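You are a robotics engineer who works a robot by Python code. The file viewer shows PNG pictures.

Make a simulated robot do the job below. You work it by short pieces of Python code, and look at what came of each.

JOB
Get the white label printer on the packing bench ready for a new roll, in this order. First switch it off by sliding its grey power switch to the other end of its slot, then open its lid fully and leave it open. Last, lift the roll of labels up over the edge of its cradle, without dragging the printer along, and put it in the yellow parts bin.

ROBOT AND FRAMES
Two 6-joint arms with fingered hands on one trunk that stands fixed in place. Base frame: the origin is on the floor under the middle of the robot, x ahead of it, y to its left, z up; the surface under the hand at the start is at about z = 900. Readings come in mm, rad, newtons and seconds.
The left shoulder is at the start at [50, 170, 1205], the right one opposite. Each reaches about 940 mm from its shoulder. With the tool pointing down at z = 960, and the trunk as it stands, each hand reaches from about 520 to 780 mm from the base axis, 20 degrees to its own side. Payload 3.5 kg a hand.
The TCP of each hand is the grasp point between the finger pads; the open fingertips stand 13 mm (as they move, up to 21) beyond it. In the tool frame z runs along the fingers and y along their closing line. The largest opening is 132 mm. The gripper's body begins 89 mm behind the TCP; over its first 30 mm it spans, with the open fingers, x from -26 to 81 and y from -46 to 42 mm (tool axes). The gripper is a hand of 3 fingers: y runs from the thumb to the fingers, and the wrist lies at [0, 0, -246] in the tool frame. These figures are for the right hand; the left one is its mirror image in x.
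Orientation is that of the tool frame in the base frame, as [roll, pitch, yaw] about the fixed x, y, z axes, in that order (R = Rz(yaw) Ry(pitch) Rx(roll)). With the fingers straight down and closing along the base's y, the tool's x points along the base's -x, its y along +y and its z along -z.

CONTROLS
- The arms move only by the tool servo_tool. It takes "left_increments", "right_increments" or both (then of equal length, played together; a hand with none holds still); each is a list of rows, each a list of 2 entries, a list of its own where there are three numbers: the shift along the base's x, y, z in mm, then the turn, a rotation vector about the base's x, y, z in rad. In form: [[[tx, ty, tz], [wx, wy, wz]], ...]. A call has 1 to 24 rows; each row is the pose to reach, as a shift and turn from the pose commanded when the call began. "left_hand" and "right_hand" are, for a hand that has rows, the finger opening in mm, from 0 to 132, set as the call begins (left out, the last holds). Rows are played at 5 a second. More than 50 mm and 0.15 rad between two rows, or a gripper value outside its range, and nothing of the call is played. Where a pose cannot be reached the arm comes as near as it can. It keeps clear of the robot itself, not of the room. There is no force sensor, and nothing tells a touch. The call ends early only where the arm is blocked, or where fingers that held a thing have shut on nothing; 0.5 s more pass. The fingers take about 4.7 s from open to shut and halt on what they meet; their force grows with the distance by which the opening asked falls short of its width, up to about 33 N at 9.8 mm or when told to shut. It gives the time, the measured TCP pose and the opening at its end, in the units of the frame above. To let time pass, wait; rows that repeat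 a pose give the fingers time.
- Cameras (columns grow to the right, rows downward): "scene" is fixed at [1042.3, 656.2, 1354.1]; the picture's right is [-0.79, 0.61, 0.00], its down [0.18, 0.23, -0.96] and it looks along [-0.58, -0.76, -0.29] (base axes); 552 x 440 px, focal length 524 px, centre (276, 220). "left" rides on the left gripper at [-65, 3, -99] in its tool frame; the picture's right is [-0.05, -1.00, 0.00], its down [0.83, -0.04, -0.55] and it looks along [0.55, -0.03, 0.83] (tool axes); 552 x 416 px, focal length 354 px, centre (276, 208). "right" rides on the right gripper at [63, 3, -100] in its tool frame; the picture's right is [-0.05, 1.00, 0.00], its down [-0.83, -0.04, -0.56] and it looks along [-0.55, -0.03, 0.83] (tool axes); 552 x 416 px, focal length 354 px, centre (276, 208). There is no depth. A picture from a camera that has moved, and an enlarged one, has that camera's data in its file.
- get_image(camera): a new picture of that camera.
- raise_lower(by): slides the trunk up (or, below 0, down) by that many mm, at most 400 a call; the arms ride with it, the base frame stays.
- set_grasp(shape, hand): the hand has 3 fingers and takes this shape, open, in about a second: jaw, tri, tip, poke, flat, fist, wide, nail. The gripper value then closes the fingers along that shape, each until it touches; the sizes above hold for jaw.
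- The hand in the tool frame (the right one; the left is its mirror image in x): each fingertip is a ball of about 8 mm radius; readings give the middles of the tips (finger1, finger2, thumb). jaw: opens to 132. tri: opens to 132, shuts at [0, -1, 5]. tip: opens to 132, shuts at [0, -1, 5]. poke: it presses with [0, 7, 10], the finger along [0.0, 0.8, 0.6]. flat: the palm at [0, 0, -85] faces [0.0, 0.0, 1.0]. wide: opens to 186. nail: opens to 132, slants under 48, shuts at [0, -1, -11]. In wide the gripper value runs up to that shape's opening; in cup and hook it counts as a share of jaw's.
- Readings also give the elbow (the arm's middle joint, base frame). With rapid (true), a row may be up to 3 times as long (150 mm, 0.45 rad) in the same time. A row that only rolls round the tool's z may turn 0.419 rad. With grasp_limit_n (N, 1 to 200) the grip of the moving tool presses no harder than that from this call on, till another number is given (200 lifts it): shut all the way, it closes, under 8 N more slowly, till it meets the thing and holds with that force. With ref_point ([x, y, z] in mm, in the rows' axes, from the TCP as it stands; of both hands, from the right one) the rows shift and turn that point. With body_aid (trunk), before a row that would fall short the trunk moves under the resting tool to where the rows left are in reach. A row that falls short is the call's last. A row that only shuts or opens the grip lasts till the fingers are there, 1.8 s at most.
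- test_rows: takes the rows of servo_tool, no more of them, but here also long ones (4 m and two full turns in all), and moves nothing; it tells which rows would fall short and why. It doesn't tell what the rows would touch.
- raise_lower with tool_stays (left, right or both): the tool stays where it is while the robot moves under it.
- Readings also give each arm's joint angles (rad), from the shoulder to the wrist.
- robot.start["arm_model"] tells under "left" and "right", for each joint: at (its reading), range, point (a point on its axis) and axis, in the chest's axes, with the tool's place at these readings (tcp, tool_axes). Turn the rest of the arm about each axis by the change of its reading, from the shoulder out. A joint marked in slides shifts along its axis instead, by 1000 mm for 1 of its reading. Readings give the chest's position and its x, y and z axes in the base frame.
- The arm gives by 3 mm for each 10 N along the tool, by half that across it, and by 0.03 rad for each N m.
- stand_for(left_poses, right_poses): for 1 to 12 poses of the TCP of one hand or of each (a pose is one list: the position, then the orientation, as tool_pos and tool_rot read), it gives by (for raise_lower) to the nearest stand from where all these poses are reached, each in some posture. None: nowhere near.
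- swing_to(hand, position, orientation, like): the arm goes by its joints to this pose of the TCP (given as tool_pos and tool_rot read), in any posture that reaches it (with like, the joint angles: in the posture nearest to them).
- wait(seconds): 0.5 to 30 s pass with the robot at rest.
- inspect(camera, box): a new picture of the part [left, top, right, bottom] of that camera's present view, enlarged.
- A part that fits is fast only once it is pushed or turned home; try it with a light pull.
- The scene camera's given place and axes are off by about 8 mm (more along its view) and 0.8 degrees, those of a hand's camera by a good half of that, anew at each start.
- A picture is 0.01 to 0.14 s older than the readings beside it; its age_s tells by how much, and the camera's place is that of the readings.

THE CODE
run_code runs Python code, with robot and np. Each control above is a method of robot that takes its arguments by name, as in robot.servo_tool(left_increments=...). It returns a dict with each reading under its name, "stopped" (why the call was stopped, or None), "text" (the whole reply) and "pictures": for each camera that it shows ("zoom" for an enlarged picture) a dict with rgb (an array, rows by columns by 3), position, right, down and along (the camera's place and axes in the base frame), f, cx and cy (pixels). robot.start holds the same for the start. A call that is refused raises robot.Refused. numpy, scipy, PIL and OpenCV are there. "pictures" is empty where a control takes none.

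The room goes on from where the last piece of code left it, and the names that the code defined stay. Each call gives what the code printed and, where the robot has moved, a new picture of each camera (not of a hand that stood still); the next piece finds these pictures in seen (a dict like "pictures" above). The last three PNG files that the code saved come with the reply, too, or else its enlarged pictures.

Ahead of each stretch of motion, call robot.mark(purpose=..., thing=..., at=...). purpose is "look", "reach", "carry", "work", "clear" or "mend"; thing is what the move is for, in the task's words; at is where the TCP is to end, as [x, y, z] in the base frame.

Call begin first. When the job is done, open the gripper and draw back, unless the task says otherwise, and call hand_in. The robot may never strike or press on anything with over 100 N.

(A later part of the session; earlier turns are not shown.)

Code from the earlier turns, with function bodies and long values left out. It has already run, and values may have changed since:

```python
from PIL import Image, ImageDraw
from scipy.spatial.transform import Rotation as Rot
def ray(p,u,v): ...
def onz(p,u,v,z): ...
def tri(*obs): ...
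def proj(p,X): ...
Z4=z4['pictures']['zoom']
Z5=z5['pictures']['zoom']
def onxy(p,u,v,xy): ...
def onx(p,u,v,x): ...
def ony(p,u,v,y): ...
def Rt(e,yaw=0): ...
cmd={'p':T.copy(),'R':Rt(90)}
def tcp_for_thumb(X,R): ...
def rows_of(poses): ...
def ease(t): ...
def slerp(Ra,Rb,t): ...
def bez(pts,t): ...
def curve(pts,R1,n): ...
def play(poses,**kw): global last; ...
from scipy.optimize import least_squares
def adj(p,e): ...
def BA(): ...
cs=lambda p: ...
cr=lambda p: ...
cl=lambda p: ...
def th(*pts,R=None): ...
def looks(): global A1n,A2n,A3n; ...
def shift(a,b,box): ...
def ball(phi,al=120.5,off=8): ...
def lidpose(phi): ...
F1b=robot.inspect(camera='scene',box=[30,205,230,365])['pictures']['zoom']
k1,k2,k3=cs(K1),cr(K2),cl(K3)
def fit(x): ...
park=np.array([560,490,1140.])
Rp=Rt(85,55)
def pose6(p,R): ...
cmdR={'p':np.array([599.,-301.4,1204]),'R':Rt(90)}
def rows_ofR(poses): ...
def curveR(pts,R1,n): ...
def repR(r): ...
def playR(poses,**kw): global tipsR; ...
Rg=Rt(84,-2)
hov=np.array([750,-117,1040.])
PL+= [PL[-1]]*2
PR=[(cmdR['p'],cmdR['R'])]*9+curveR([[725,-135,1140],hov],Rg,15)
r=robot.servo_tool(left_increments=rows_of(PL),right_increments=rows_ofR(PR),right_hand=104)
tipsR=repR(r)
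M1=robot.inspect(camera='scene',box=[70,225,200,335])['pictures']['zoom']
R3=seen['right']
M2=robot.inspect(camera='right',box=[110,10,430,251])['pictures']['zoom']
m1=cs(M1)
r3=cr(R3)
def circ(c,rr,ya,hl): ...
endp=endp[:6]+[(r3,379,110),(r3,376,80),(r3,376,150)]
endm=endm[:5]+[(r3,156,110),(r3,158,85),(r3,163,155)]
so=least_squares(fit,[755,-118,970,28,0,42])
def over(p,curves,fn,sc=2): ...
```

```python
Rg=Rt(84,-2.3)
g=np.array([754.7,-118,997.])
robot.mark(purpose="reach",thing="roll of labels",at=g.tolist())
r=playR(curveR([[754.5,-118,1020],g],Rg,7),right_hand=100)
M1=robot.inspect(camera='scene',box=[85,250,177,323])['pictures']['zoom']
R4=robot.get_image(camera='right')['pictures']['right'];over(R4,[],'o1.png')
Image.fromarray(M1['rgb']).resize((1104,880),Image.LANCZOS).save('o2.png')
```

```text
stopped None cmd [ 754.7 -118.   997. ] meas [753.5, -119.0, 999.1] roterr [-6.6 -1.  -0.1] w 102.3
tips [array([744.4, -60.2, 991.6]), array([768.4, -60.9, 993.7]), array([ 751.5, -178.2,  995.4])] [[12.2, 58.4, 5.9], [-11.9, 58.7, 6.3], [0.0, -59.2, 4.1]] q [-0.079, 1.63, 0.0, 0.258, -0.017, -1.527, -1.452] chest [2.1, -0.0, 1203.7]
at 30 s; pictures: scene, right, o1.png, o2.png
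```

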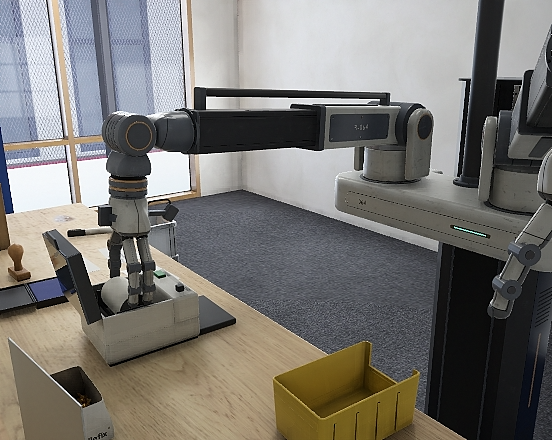

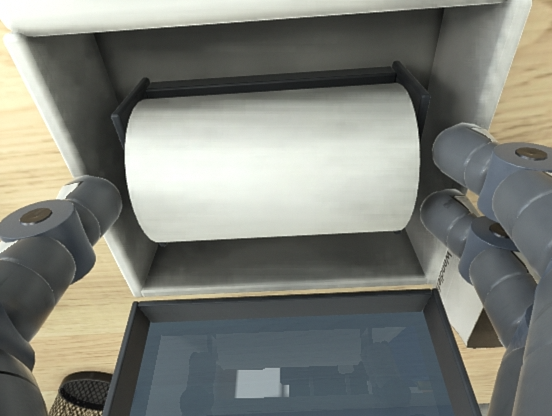

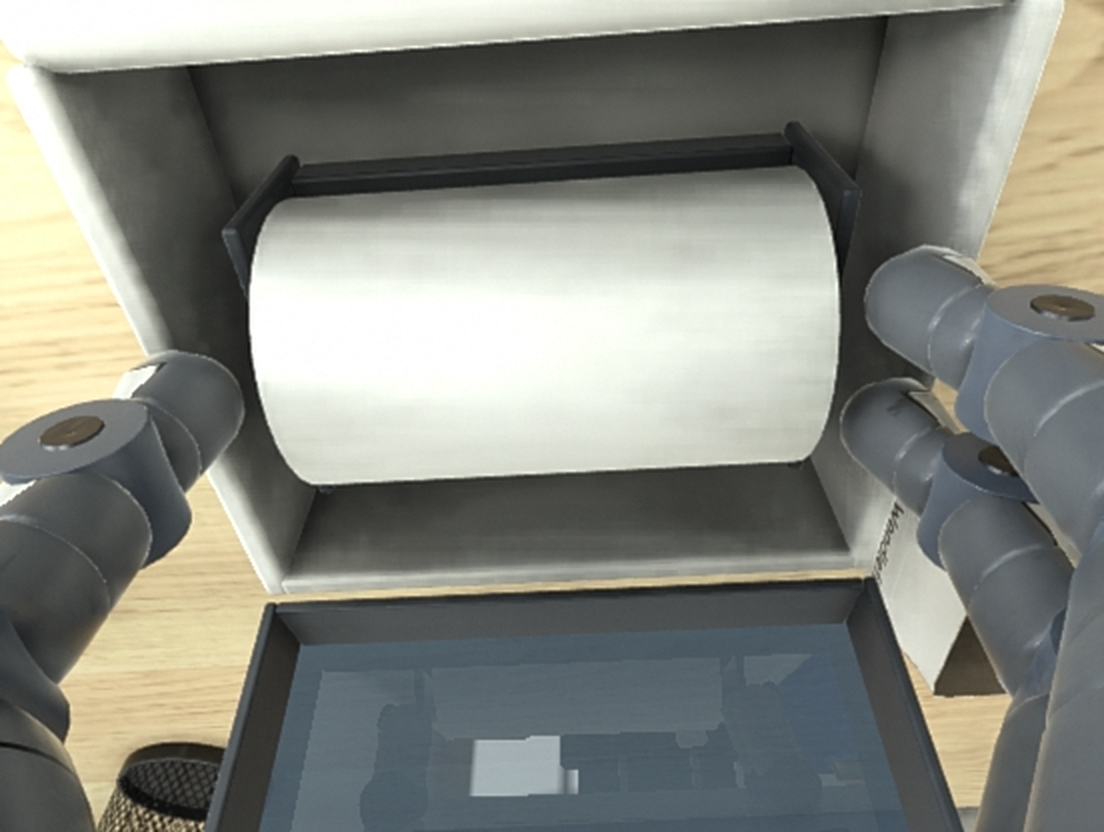

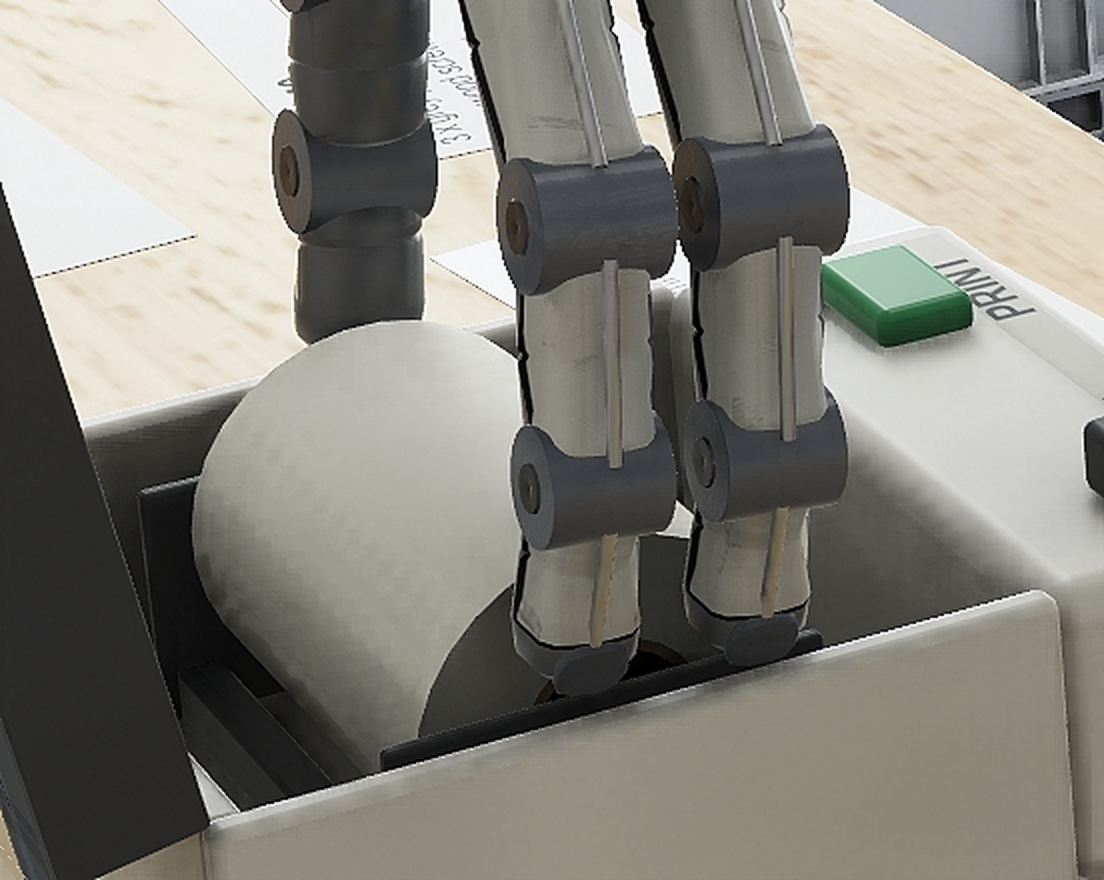

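```python
g=np.array([754.7,-118,994.7])
robot.mark(purpose="reach",thing="roll of labels",at=g.tolist())
r=playR([(g,Rg),(g,Rg),(g,Rg)],right_hand=76,grasp_limit_n=20)
M3=robot.inspect(camera='scene',box=[85,250,177,323])['pictures']['zoom']
print('body',shift(M1,M3,[420,280,550,400]))
```

```text
stopped None cmd [ 754.7 -118.   994.7] meas [753.3, -118.9, 996.1] roterr [-6.6 -1.  -0.1] w 85.3
tips [array([743.7, -68.7, 989.9]), array([768. , -69.6, 992.1]), array([ 751.6, -170.5,  992.2])] [[12.2, 49.8, 4.6], [-12.2, 49.9, 5.0], [0.1, -51.6, 4.3]] q [-0.079, 1.627, 0.0, 0.26, -0.016, -1.524, -1.452] chest [2.0, 0.1, 1203.7]
body [0.05, 0.03, 0.999]
at 31 s; pictures: scene, right, 110_zoom.png
```

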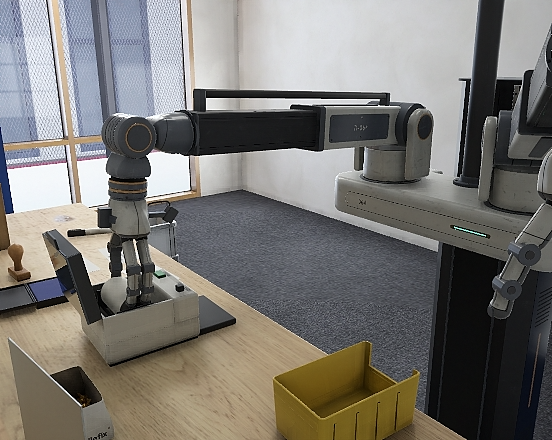

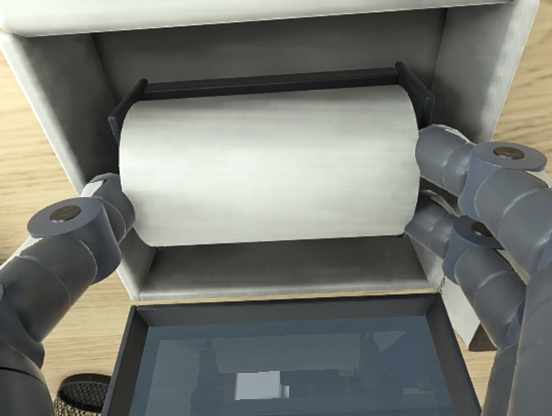

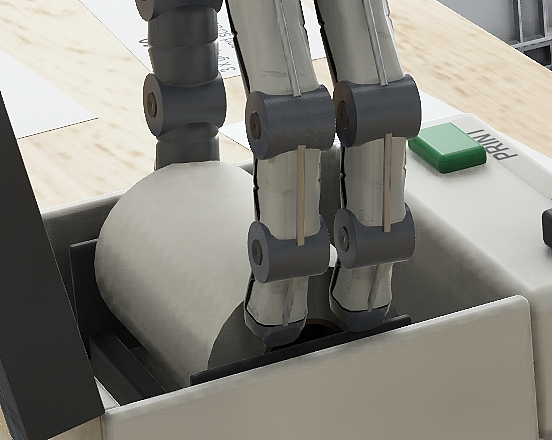

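```python
R5=seen['right']
up=g+[0,0,80]
robot.mark(purpose="carry",thing="roll of labels",at=up.tolist())
r=playR([(g+[0,0.5,dz],Rg) for dz in (2,6,12,20,30,41,53,65,75,80)])
M4=robot.inspect(camera='scene',box=[85,250,177,323])['pictures']['zoom']
print('body',shift(M1,M4,[420,280,550,400]))
M5=robot.inspect(camera='scene',box=[80,205,190,295])['pictures']['zoom']
N1=robot.inspect(camera='left',box=[330,130,552,340])['pictures']['zoom']
```

```text
stopped None cmd [ 754.7 -117.5 1074.7] meas [753.7, -117.9, 1076.1] roterr [-6.5  1.  -0.1] w 83.3
tips [array([ 744.1,  -67.7, 1069.9]), array([ 768.4,  -68.6, 1072.1]), array([ 752. , -169.5, 1072.2])] [[12.2, 49.8, 4.6], [-12.2, 49.9, 5.0], [0.1, -51.6, 4.3]] q [-0.08, 1.742, 0.0, 0.269, -0.017, -1.639, -1.452] chest [2.2, -0.0, 1203.7]
body [-0.82, 0.08, 0.933]
at 33 s; pictures: scene, right, 113_zoom.png, 114_zoom.png, 115_zoom.png
```

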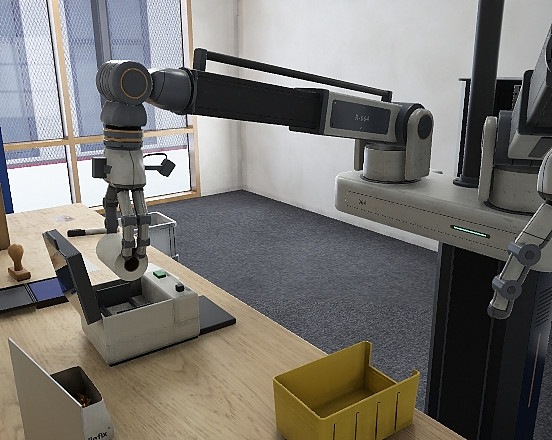

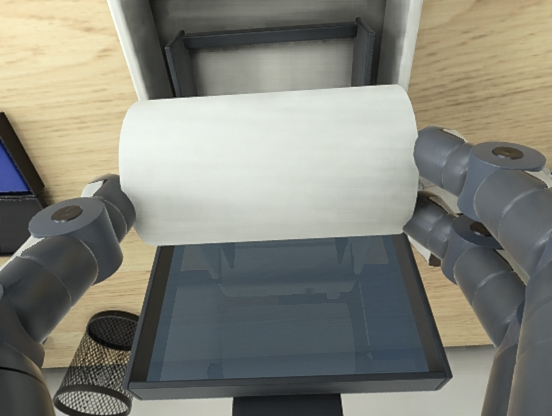

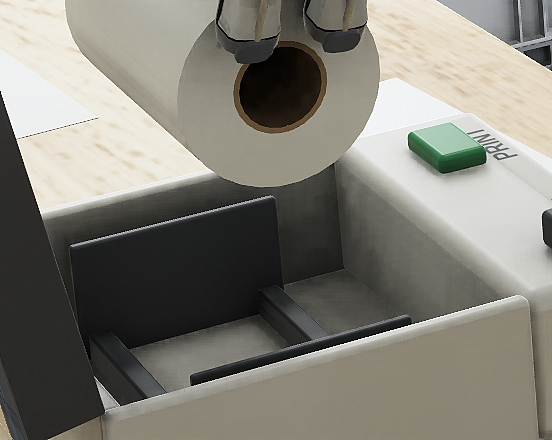

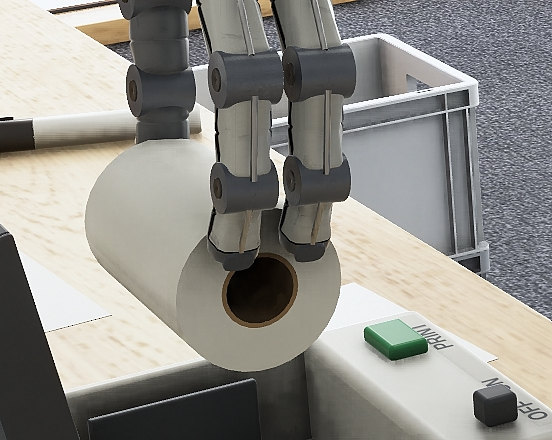

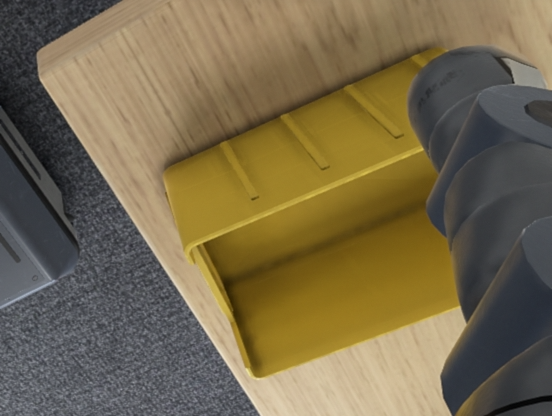

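```python
print('bin corners',tri((cs(Z4),330,138),(cl(Z5),440,254),(cl(N1),254,376)),tri((cs(Z4),487,236),(cl(Z5),102,218),(cl(N1),188,246)))
Rb=Rt(76,86);hb=np.array([624,256,1035.])
P=curveR([[715,20,1085],[635,235,1085],hb],Rb,22)
t=robot.test_rows(right_increments=rows_ofR(P))['text'];print(t)
if t.startswith('every'):
    robot.mark(purpose="carry",thing="roll of labels",at=hb.tolist())
    r=playR(P)
    Q1=robot.inspect(camera='scene',box=[250,280,450,440])['pictures']['zoom']
    Q2=robot.inspect(camera='left',box=[330,150,552,400])['pictures']['zoom']
```

```text
bin corners (array([543.5, 219.8, 975.6]), [3.3, 1.3, 3.0]) (array([550.4, 314.2, 975. ]), [1.9, 2.3, 2.6])
every row is in reach
right fingertips at the last pose, as now bent (base frame): [[572.0, 249.0, 1029.0], [574.0, 272.0, 1035.0], [674.0, 253.0, 1033.0]]
stopped None cmd [ 624.  256. 1035.] meas [621.2, 254.9, 1037.4] roterr [-0.2  2.5  2.2] w 83.2
tips [array([ 570.8,  247.6, 1030.1]), array([ 572.3,  271.3, 1035.6]), array([ 672.7,  252.4, 1033.1])] [[12.2, 49.8, 4.6], [-12.2, 49.9, 5.0], [0.1, -51.6, 4.3]] q [-0.572, 1.677, 0.0, 0.258, 0.197, -1.531, -2.496] chest [1.9, 0.6, 1204.9]
at 38 s; pictures: scene, right, 119_zoom.png, 120_zoom.png
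```

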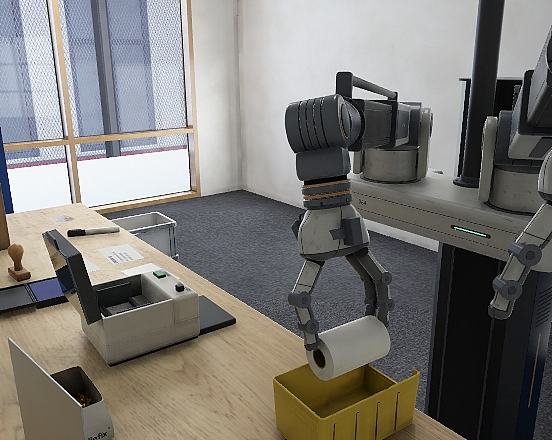

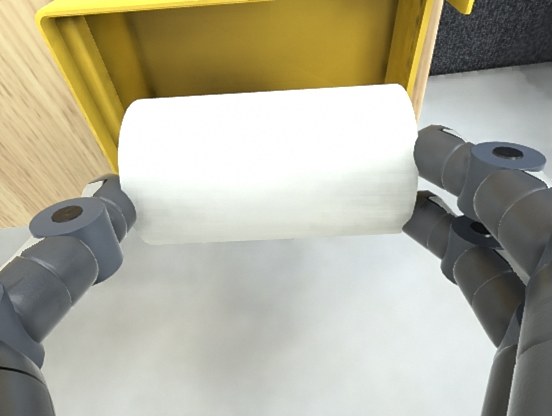

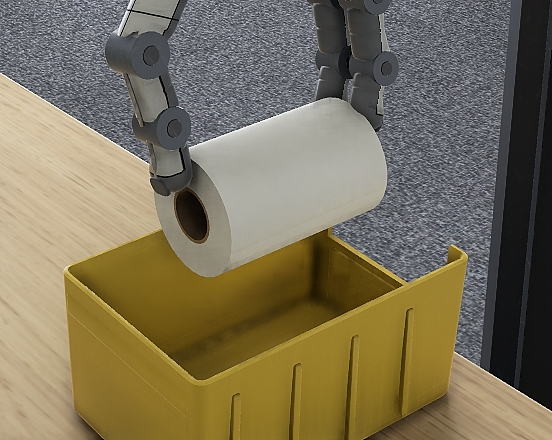

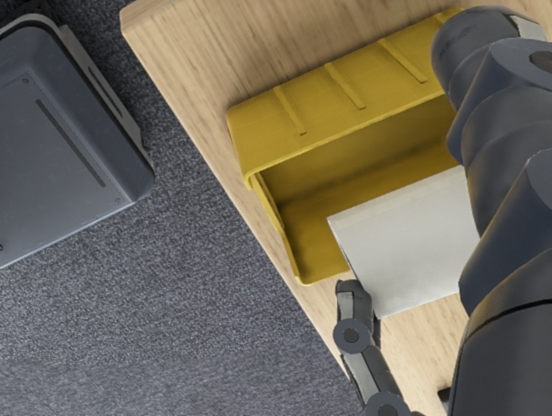

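```python
R6=seen['right'];r6=cr(R6);q1=cs(Q1)
print('far -y',tri((q1,66,270),(r6,39,16)),onz(r6,39,16,974),onz(r6,112,170,974))
print('near -y inner post',tri((cs(Z4),342,145),(r6,470,12)),onz(r6,470,12,974))
print('front lip',onz(r6,440,5,940),onz(r6,415,100,940),onz(r6,395,5,903),onz(r6,387,80,903),'far floor edge',onz(r6,130,20,903),onz(r6,150,92,903))
Rm=Rot.from_euler('xyz',r['right_tool_rot']);c=np.array(r['right_tool_pos'])+Rm.apply([0,-0.8,22.3]);print('roll centre',c)
print([proj(q1,t) for t in tipsR])
over(q1,circ(c,27,np.radians(86),44)+circ(c-[0,0,c[2]-930],27,np.radians(86),44),'o1.png')
Q3=robot.inspect(camera='right',box=[0,0,276,208])['pictures']['zoom'];over(Q3,[],'o2.png',1)
```

```text
far -y (array([700.3, 210.3, 974.7]), [1.2, 1.2]) [701.7 209.7 974. ] [709.5 285.4 974. ]
near -y inner post (array([541.2, 228.5, 972.5]), [0.0, 0.0]) [541.9 227.9 974. ]
front lip [540.2 236.7 940. ] [543.3 284.9 940. ] [550.3 247.4 903. ] [549.7 291.8 903. ] far floor edge [698.  237.1 903. ] [703.6 281.1 903. ]
roll centre [ 622.3  260.2 1015.8]
[array([328.3, 103.6]), array([365.4, 112.7]), array([173.3, 171.7])]
at 38 s; pictures: o1.png, o2.png
```

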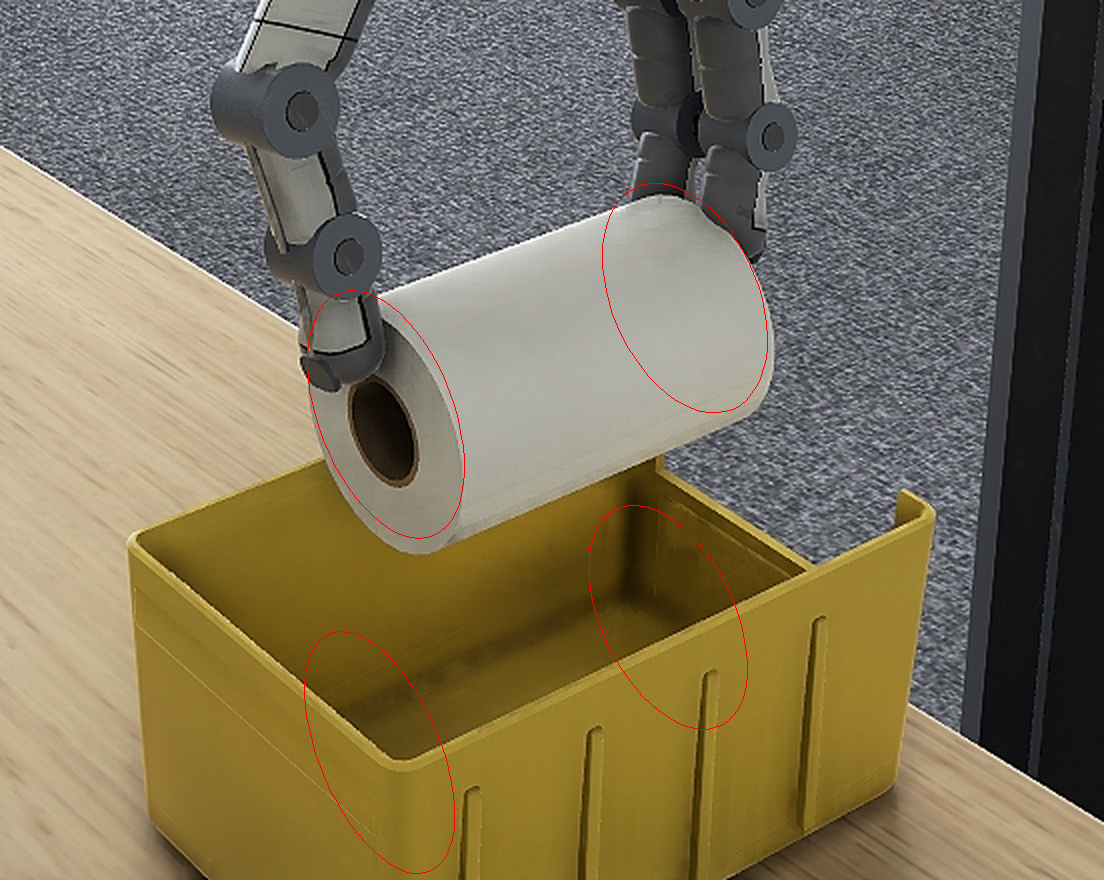

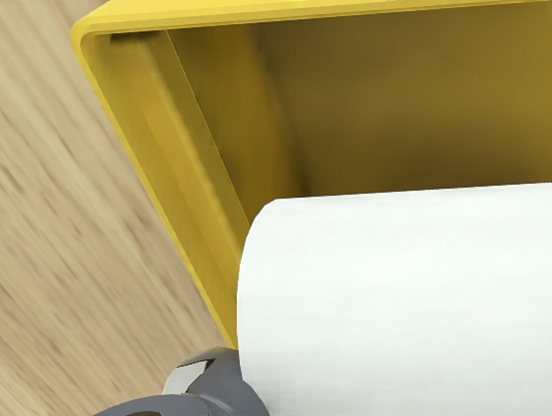

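```python
dn=hb+[1.0,1.5,-85.5]
robot.mark(purpose="carry",thing="roll of labels",at=dn.tolist())
r=playR(curveR([dn],Rb,11))
Q4=robot.inspect(camera='scene',box=[250,280,450,440])['pictures']['zoom']
Q5=robot.inspect(camera='left',box=[330,150,552,400])['pictures']['zoom']
```

```text
stopped None cmd [625.  257.5 949.5] meas [622.3, 257.3, 954.8] roterr [ 1.6 -0.7  0.5] w 83.2
tips [array([571.9, 250.1, 947.3]), array([573.4, 273.8, 952.9]), array([673.8, 254.7, 950.6])] [[12.2, 49.8, 4.6], [-12.2, 49.9, 5.0], [0.1, -51.6, 4.3]] q [-0.574, 1.555, 0.0, 0.257, 0.199, -1.408, -2.517] chest [1.4, 0.3, 1205.1]
at 40 s; pictures: scene, right, 124_zoom.png, 125_zoom.png
```

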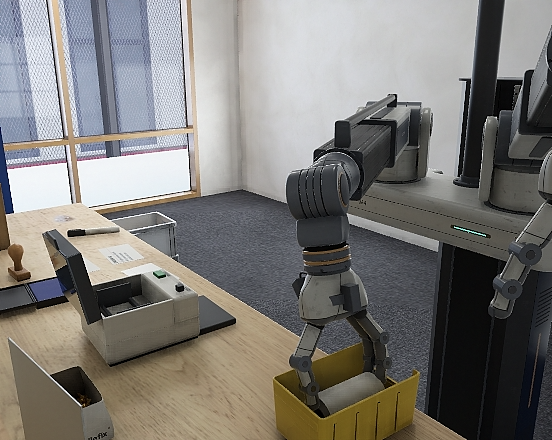

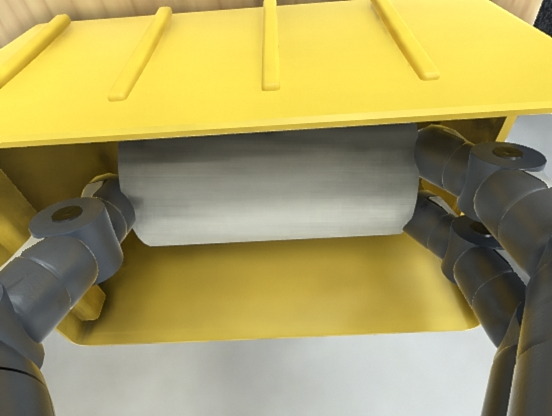

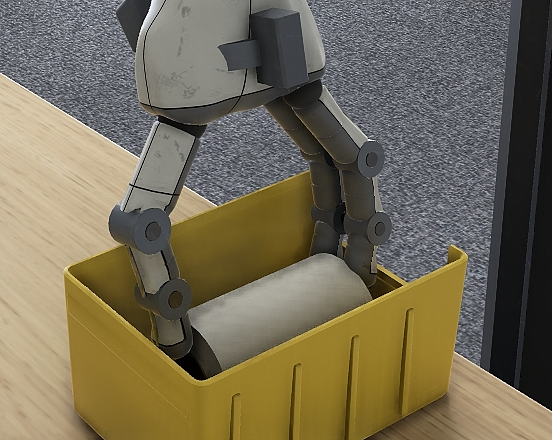

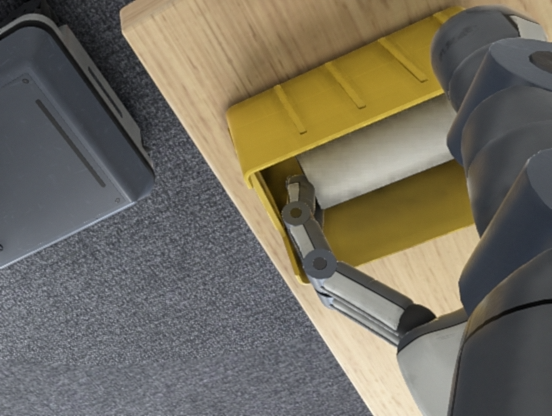

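```python
end=np.array([590,170,1150.])
robot.mark(purpose="clear",thing="roll of labels",at=end.tolist())
r=playR([(dn+[0.5,0,1.5],Rb),(dn+[0.8,0,2.5],Rb),(dn+[0.8,0,3],Rb)],right_hand=98)
if r['right_gripper_width']>93:
    r=playR([(dn+[0.8,0,dz],Rb) for dz in (7,15,28,45,62)])
    r=playR([(bez([cmdR['p'],dn+[0,-5,150],end],t),slerp(Rb,Rt(78,70),t)) for t in (.1,.22,.36,.5,.63,.75,.85,.93,.98,1)],right_hand=132,grasp_limit_n=200)
U1=robot.inspect(camera='scene',box=[250,300,450,440])['pictures']['zoom']
U2=robot.inspect(camera='scene',box=[30,205,230,365])['pictures']['zoom']
U3=robot.inspect(camera='left',box=[330,150,552,400])['pictures']['zoom']
print('body',shift(F1b,U2,[380,200,500,380]),'lid',shift(F1b,U2,[60,170,165,320]))
```

```text
stopped None cmd [625.8 257.5 952.5] meas [623.5, 257.0, 955.0] roterr [-0.2  2.5  1.2] w 96.6
tips [array([565.9, 250.4, 946.8]), array([566.7, 274. , 952. ]), array([682.8, 253.4, 950.8])] [[12.2, 57.0, 5.6], [-11.9, 57.8, 6.2], [0.5, -59.4, 4.1]] q [-0.572, 1.557, 0.0, 0.257, 0.201, -1.412, -2.519] chest [1.8, 0.5, 1204.9]
stopped None cmd [ 625.8  257.5 1011.5] meas [624.8, 258.4, 1013.1] roterr [-0.3  0.6  0.8] w 99.7
tips [array([ 567.2,  251.9, 1004.8]), array([ 568. ,  275.4, 1010. ]), array([ 683.1,  255.3, 1009.4])] [[12.2, 57.0, 5.6], [-11.9, 57.8, 6.2], [0.0, -58.4, 3.8]] q [-0.572, 1.644, 0.0, 0.258, 0.197, -1.497, -2.499] chest [1.7, 0.5, 1204.9]
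stopped None cmd [ 590.  170. 1150.] meas [587.9, 169.0, 1152.1] roterr [1.8 6.2 1.2] w 131.6
tips [array([ 514.4,  184.6, 1145.5]), array([ 522.8,  206.5, 1150.7]), array([ 659.2,  144.8, 1146.9])] [[11.7, 74.4, 4.8], [-12.4, 74.0, 4.6], [-0.5, -75.3, 4.9]] q [-0.508, 1.878, 0.0, 0.206, 0.14, -1.721, -2.253] chest [1.7, 0.4, 1204.9]
body [-0.24, 0.07, 0.994] lid [-0.5, 0.05, 0.997]
at 45 s; pictures: scene, right, 130_zoom.png, 131_zoom.png, 132_zoom.png
```

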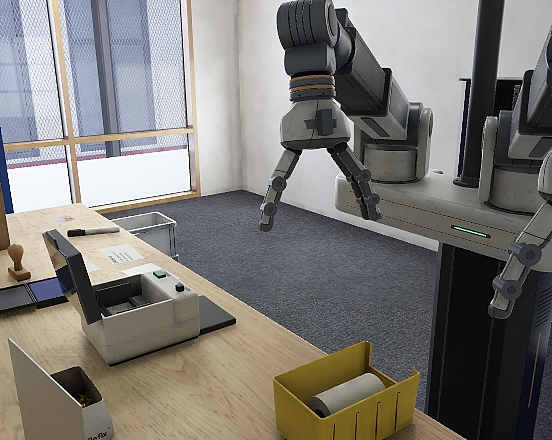

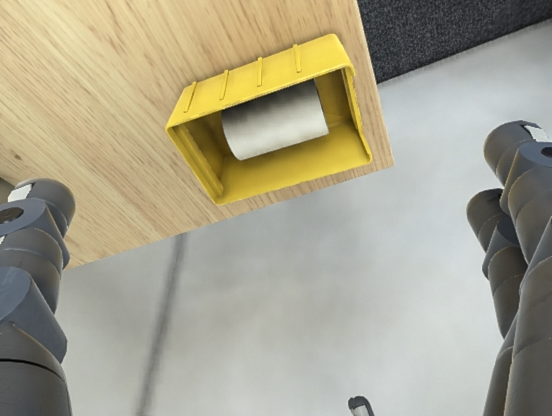

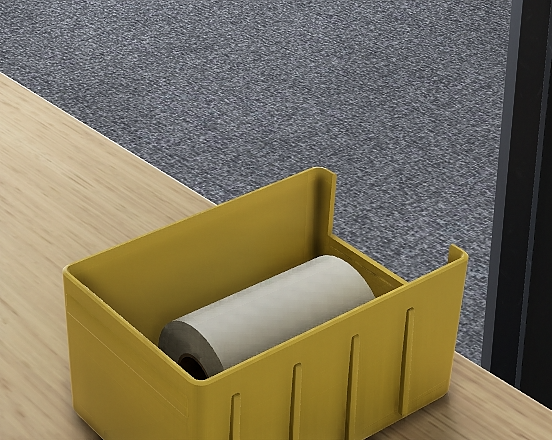

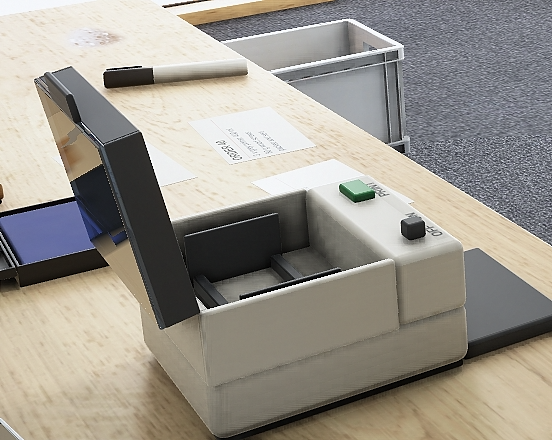

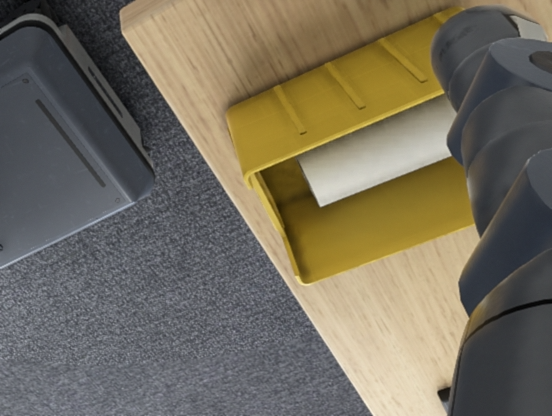

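Request:
hand_in()

```text
Handed in.
```

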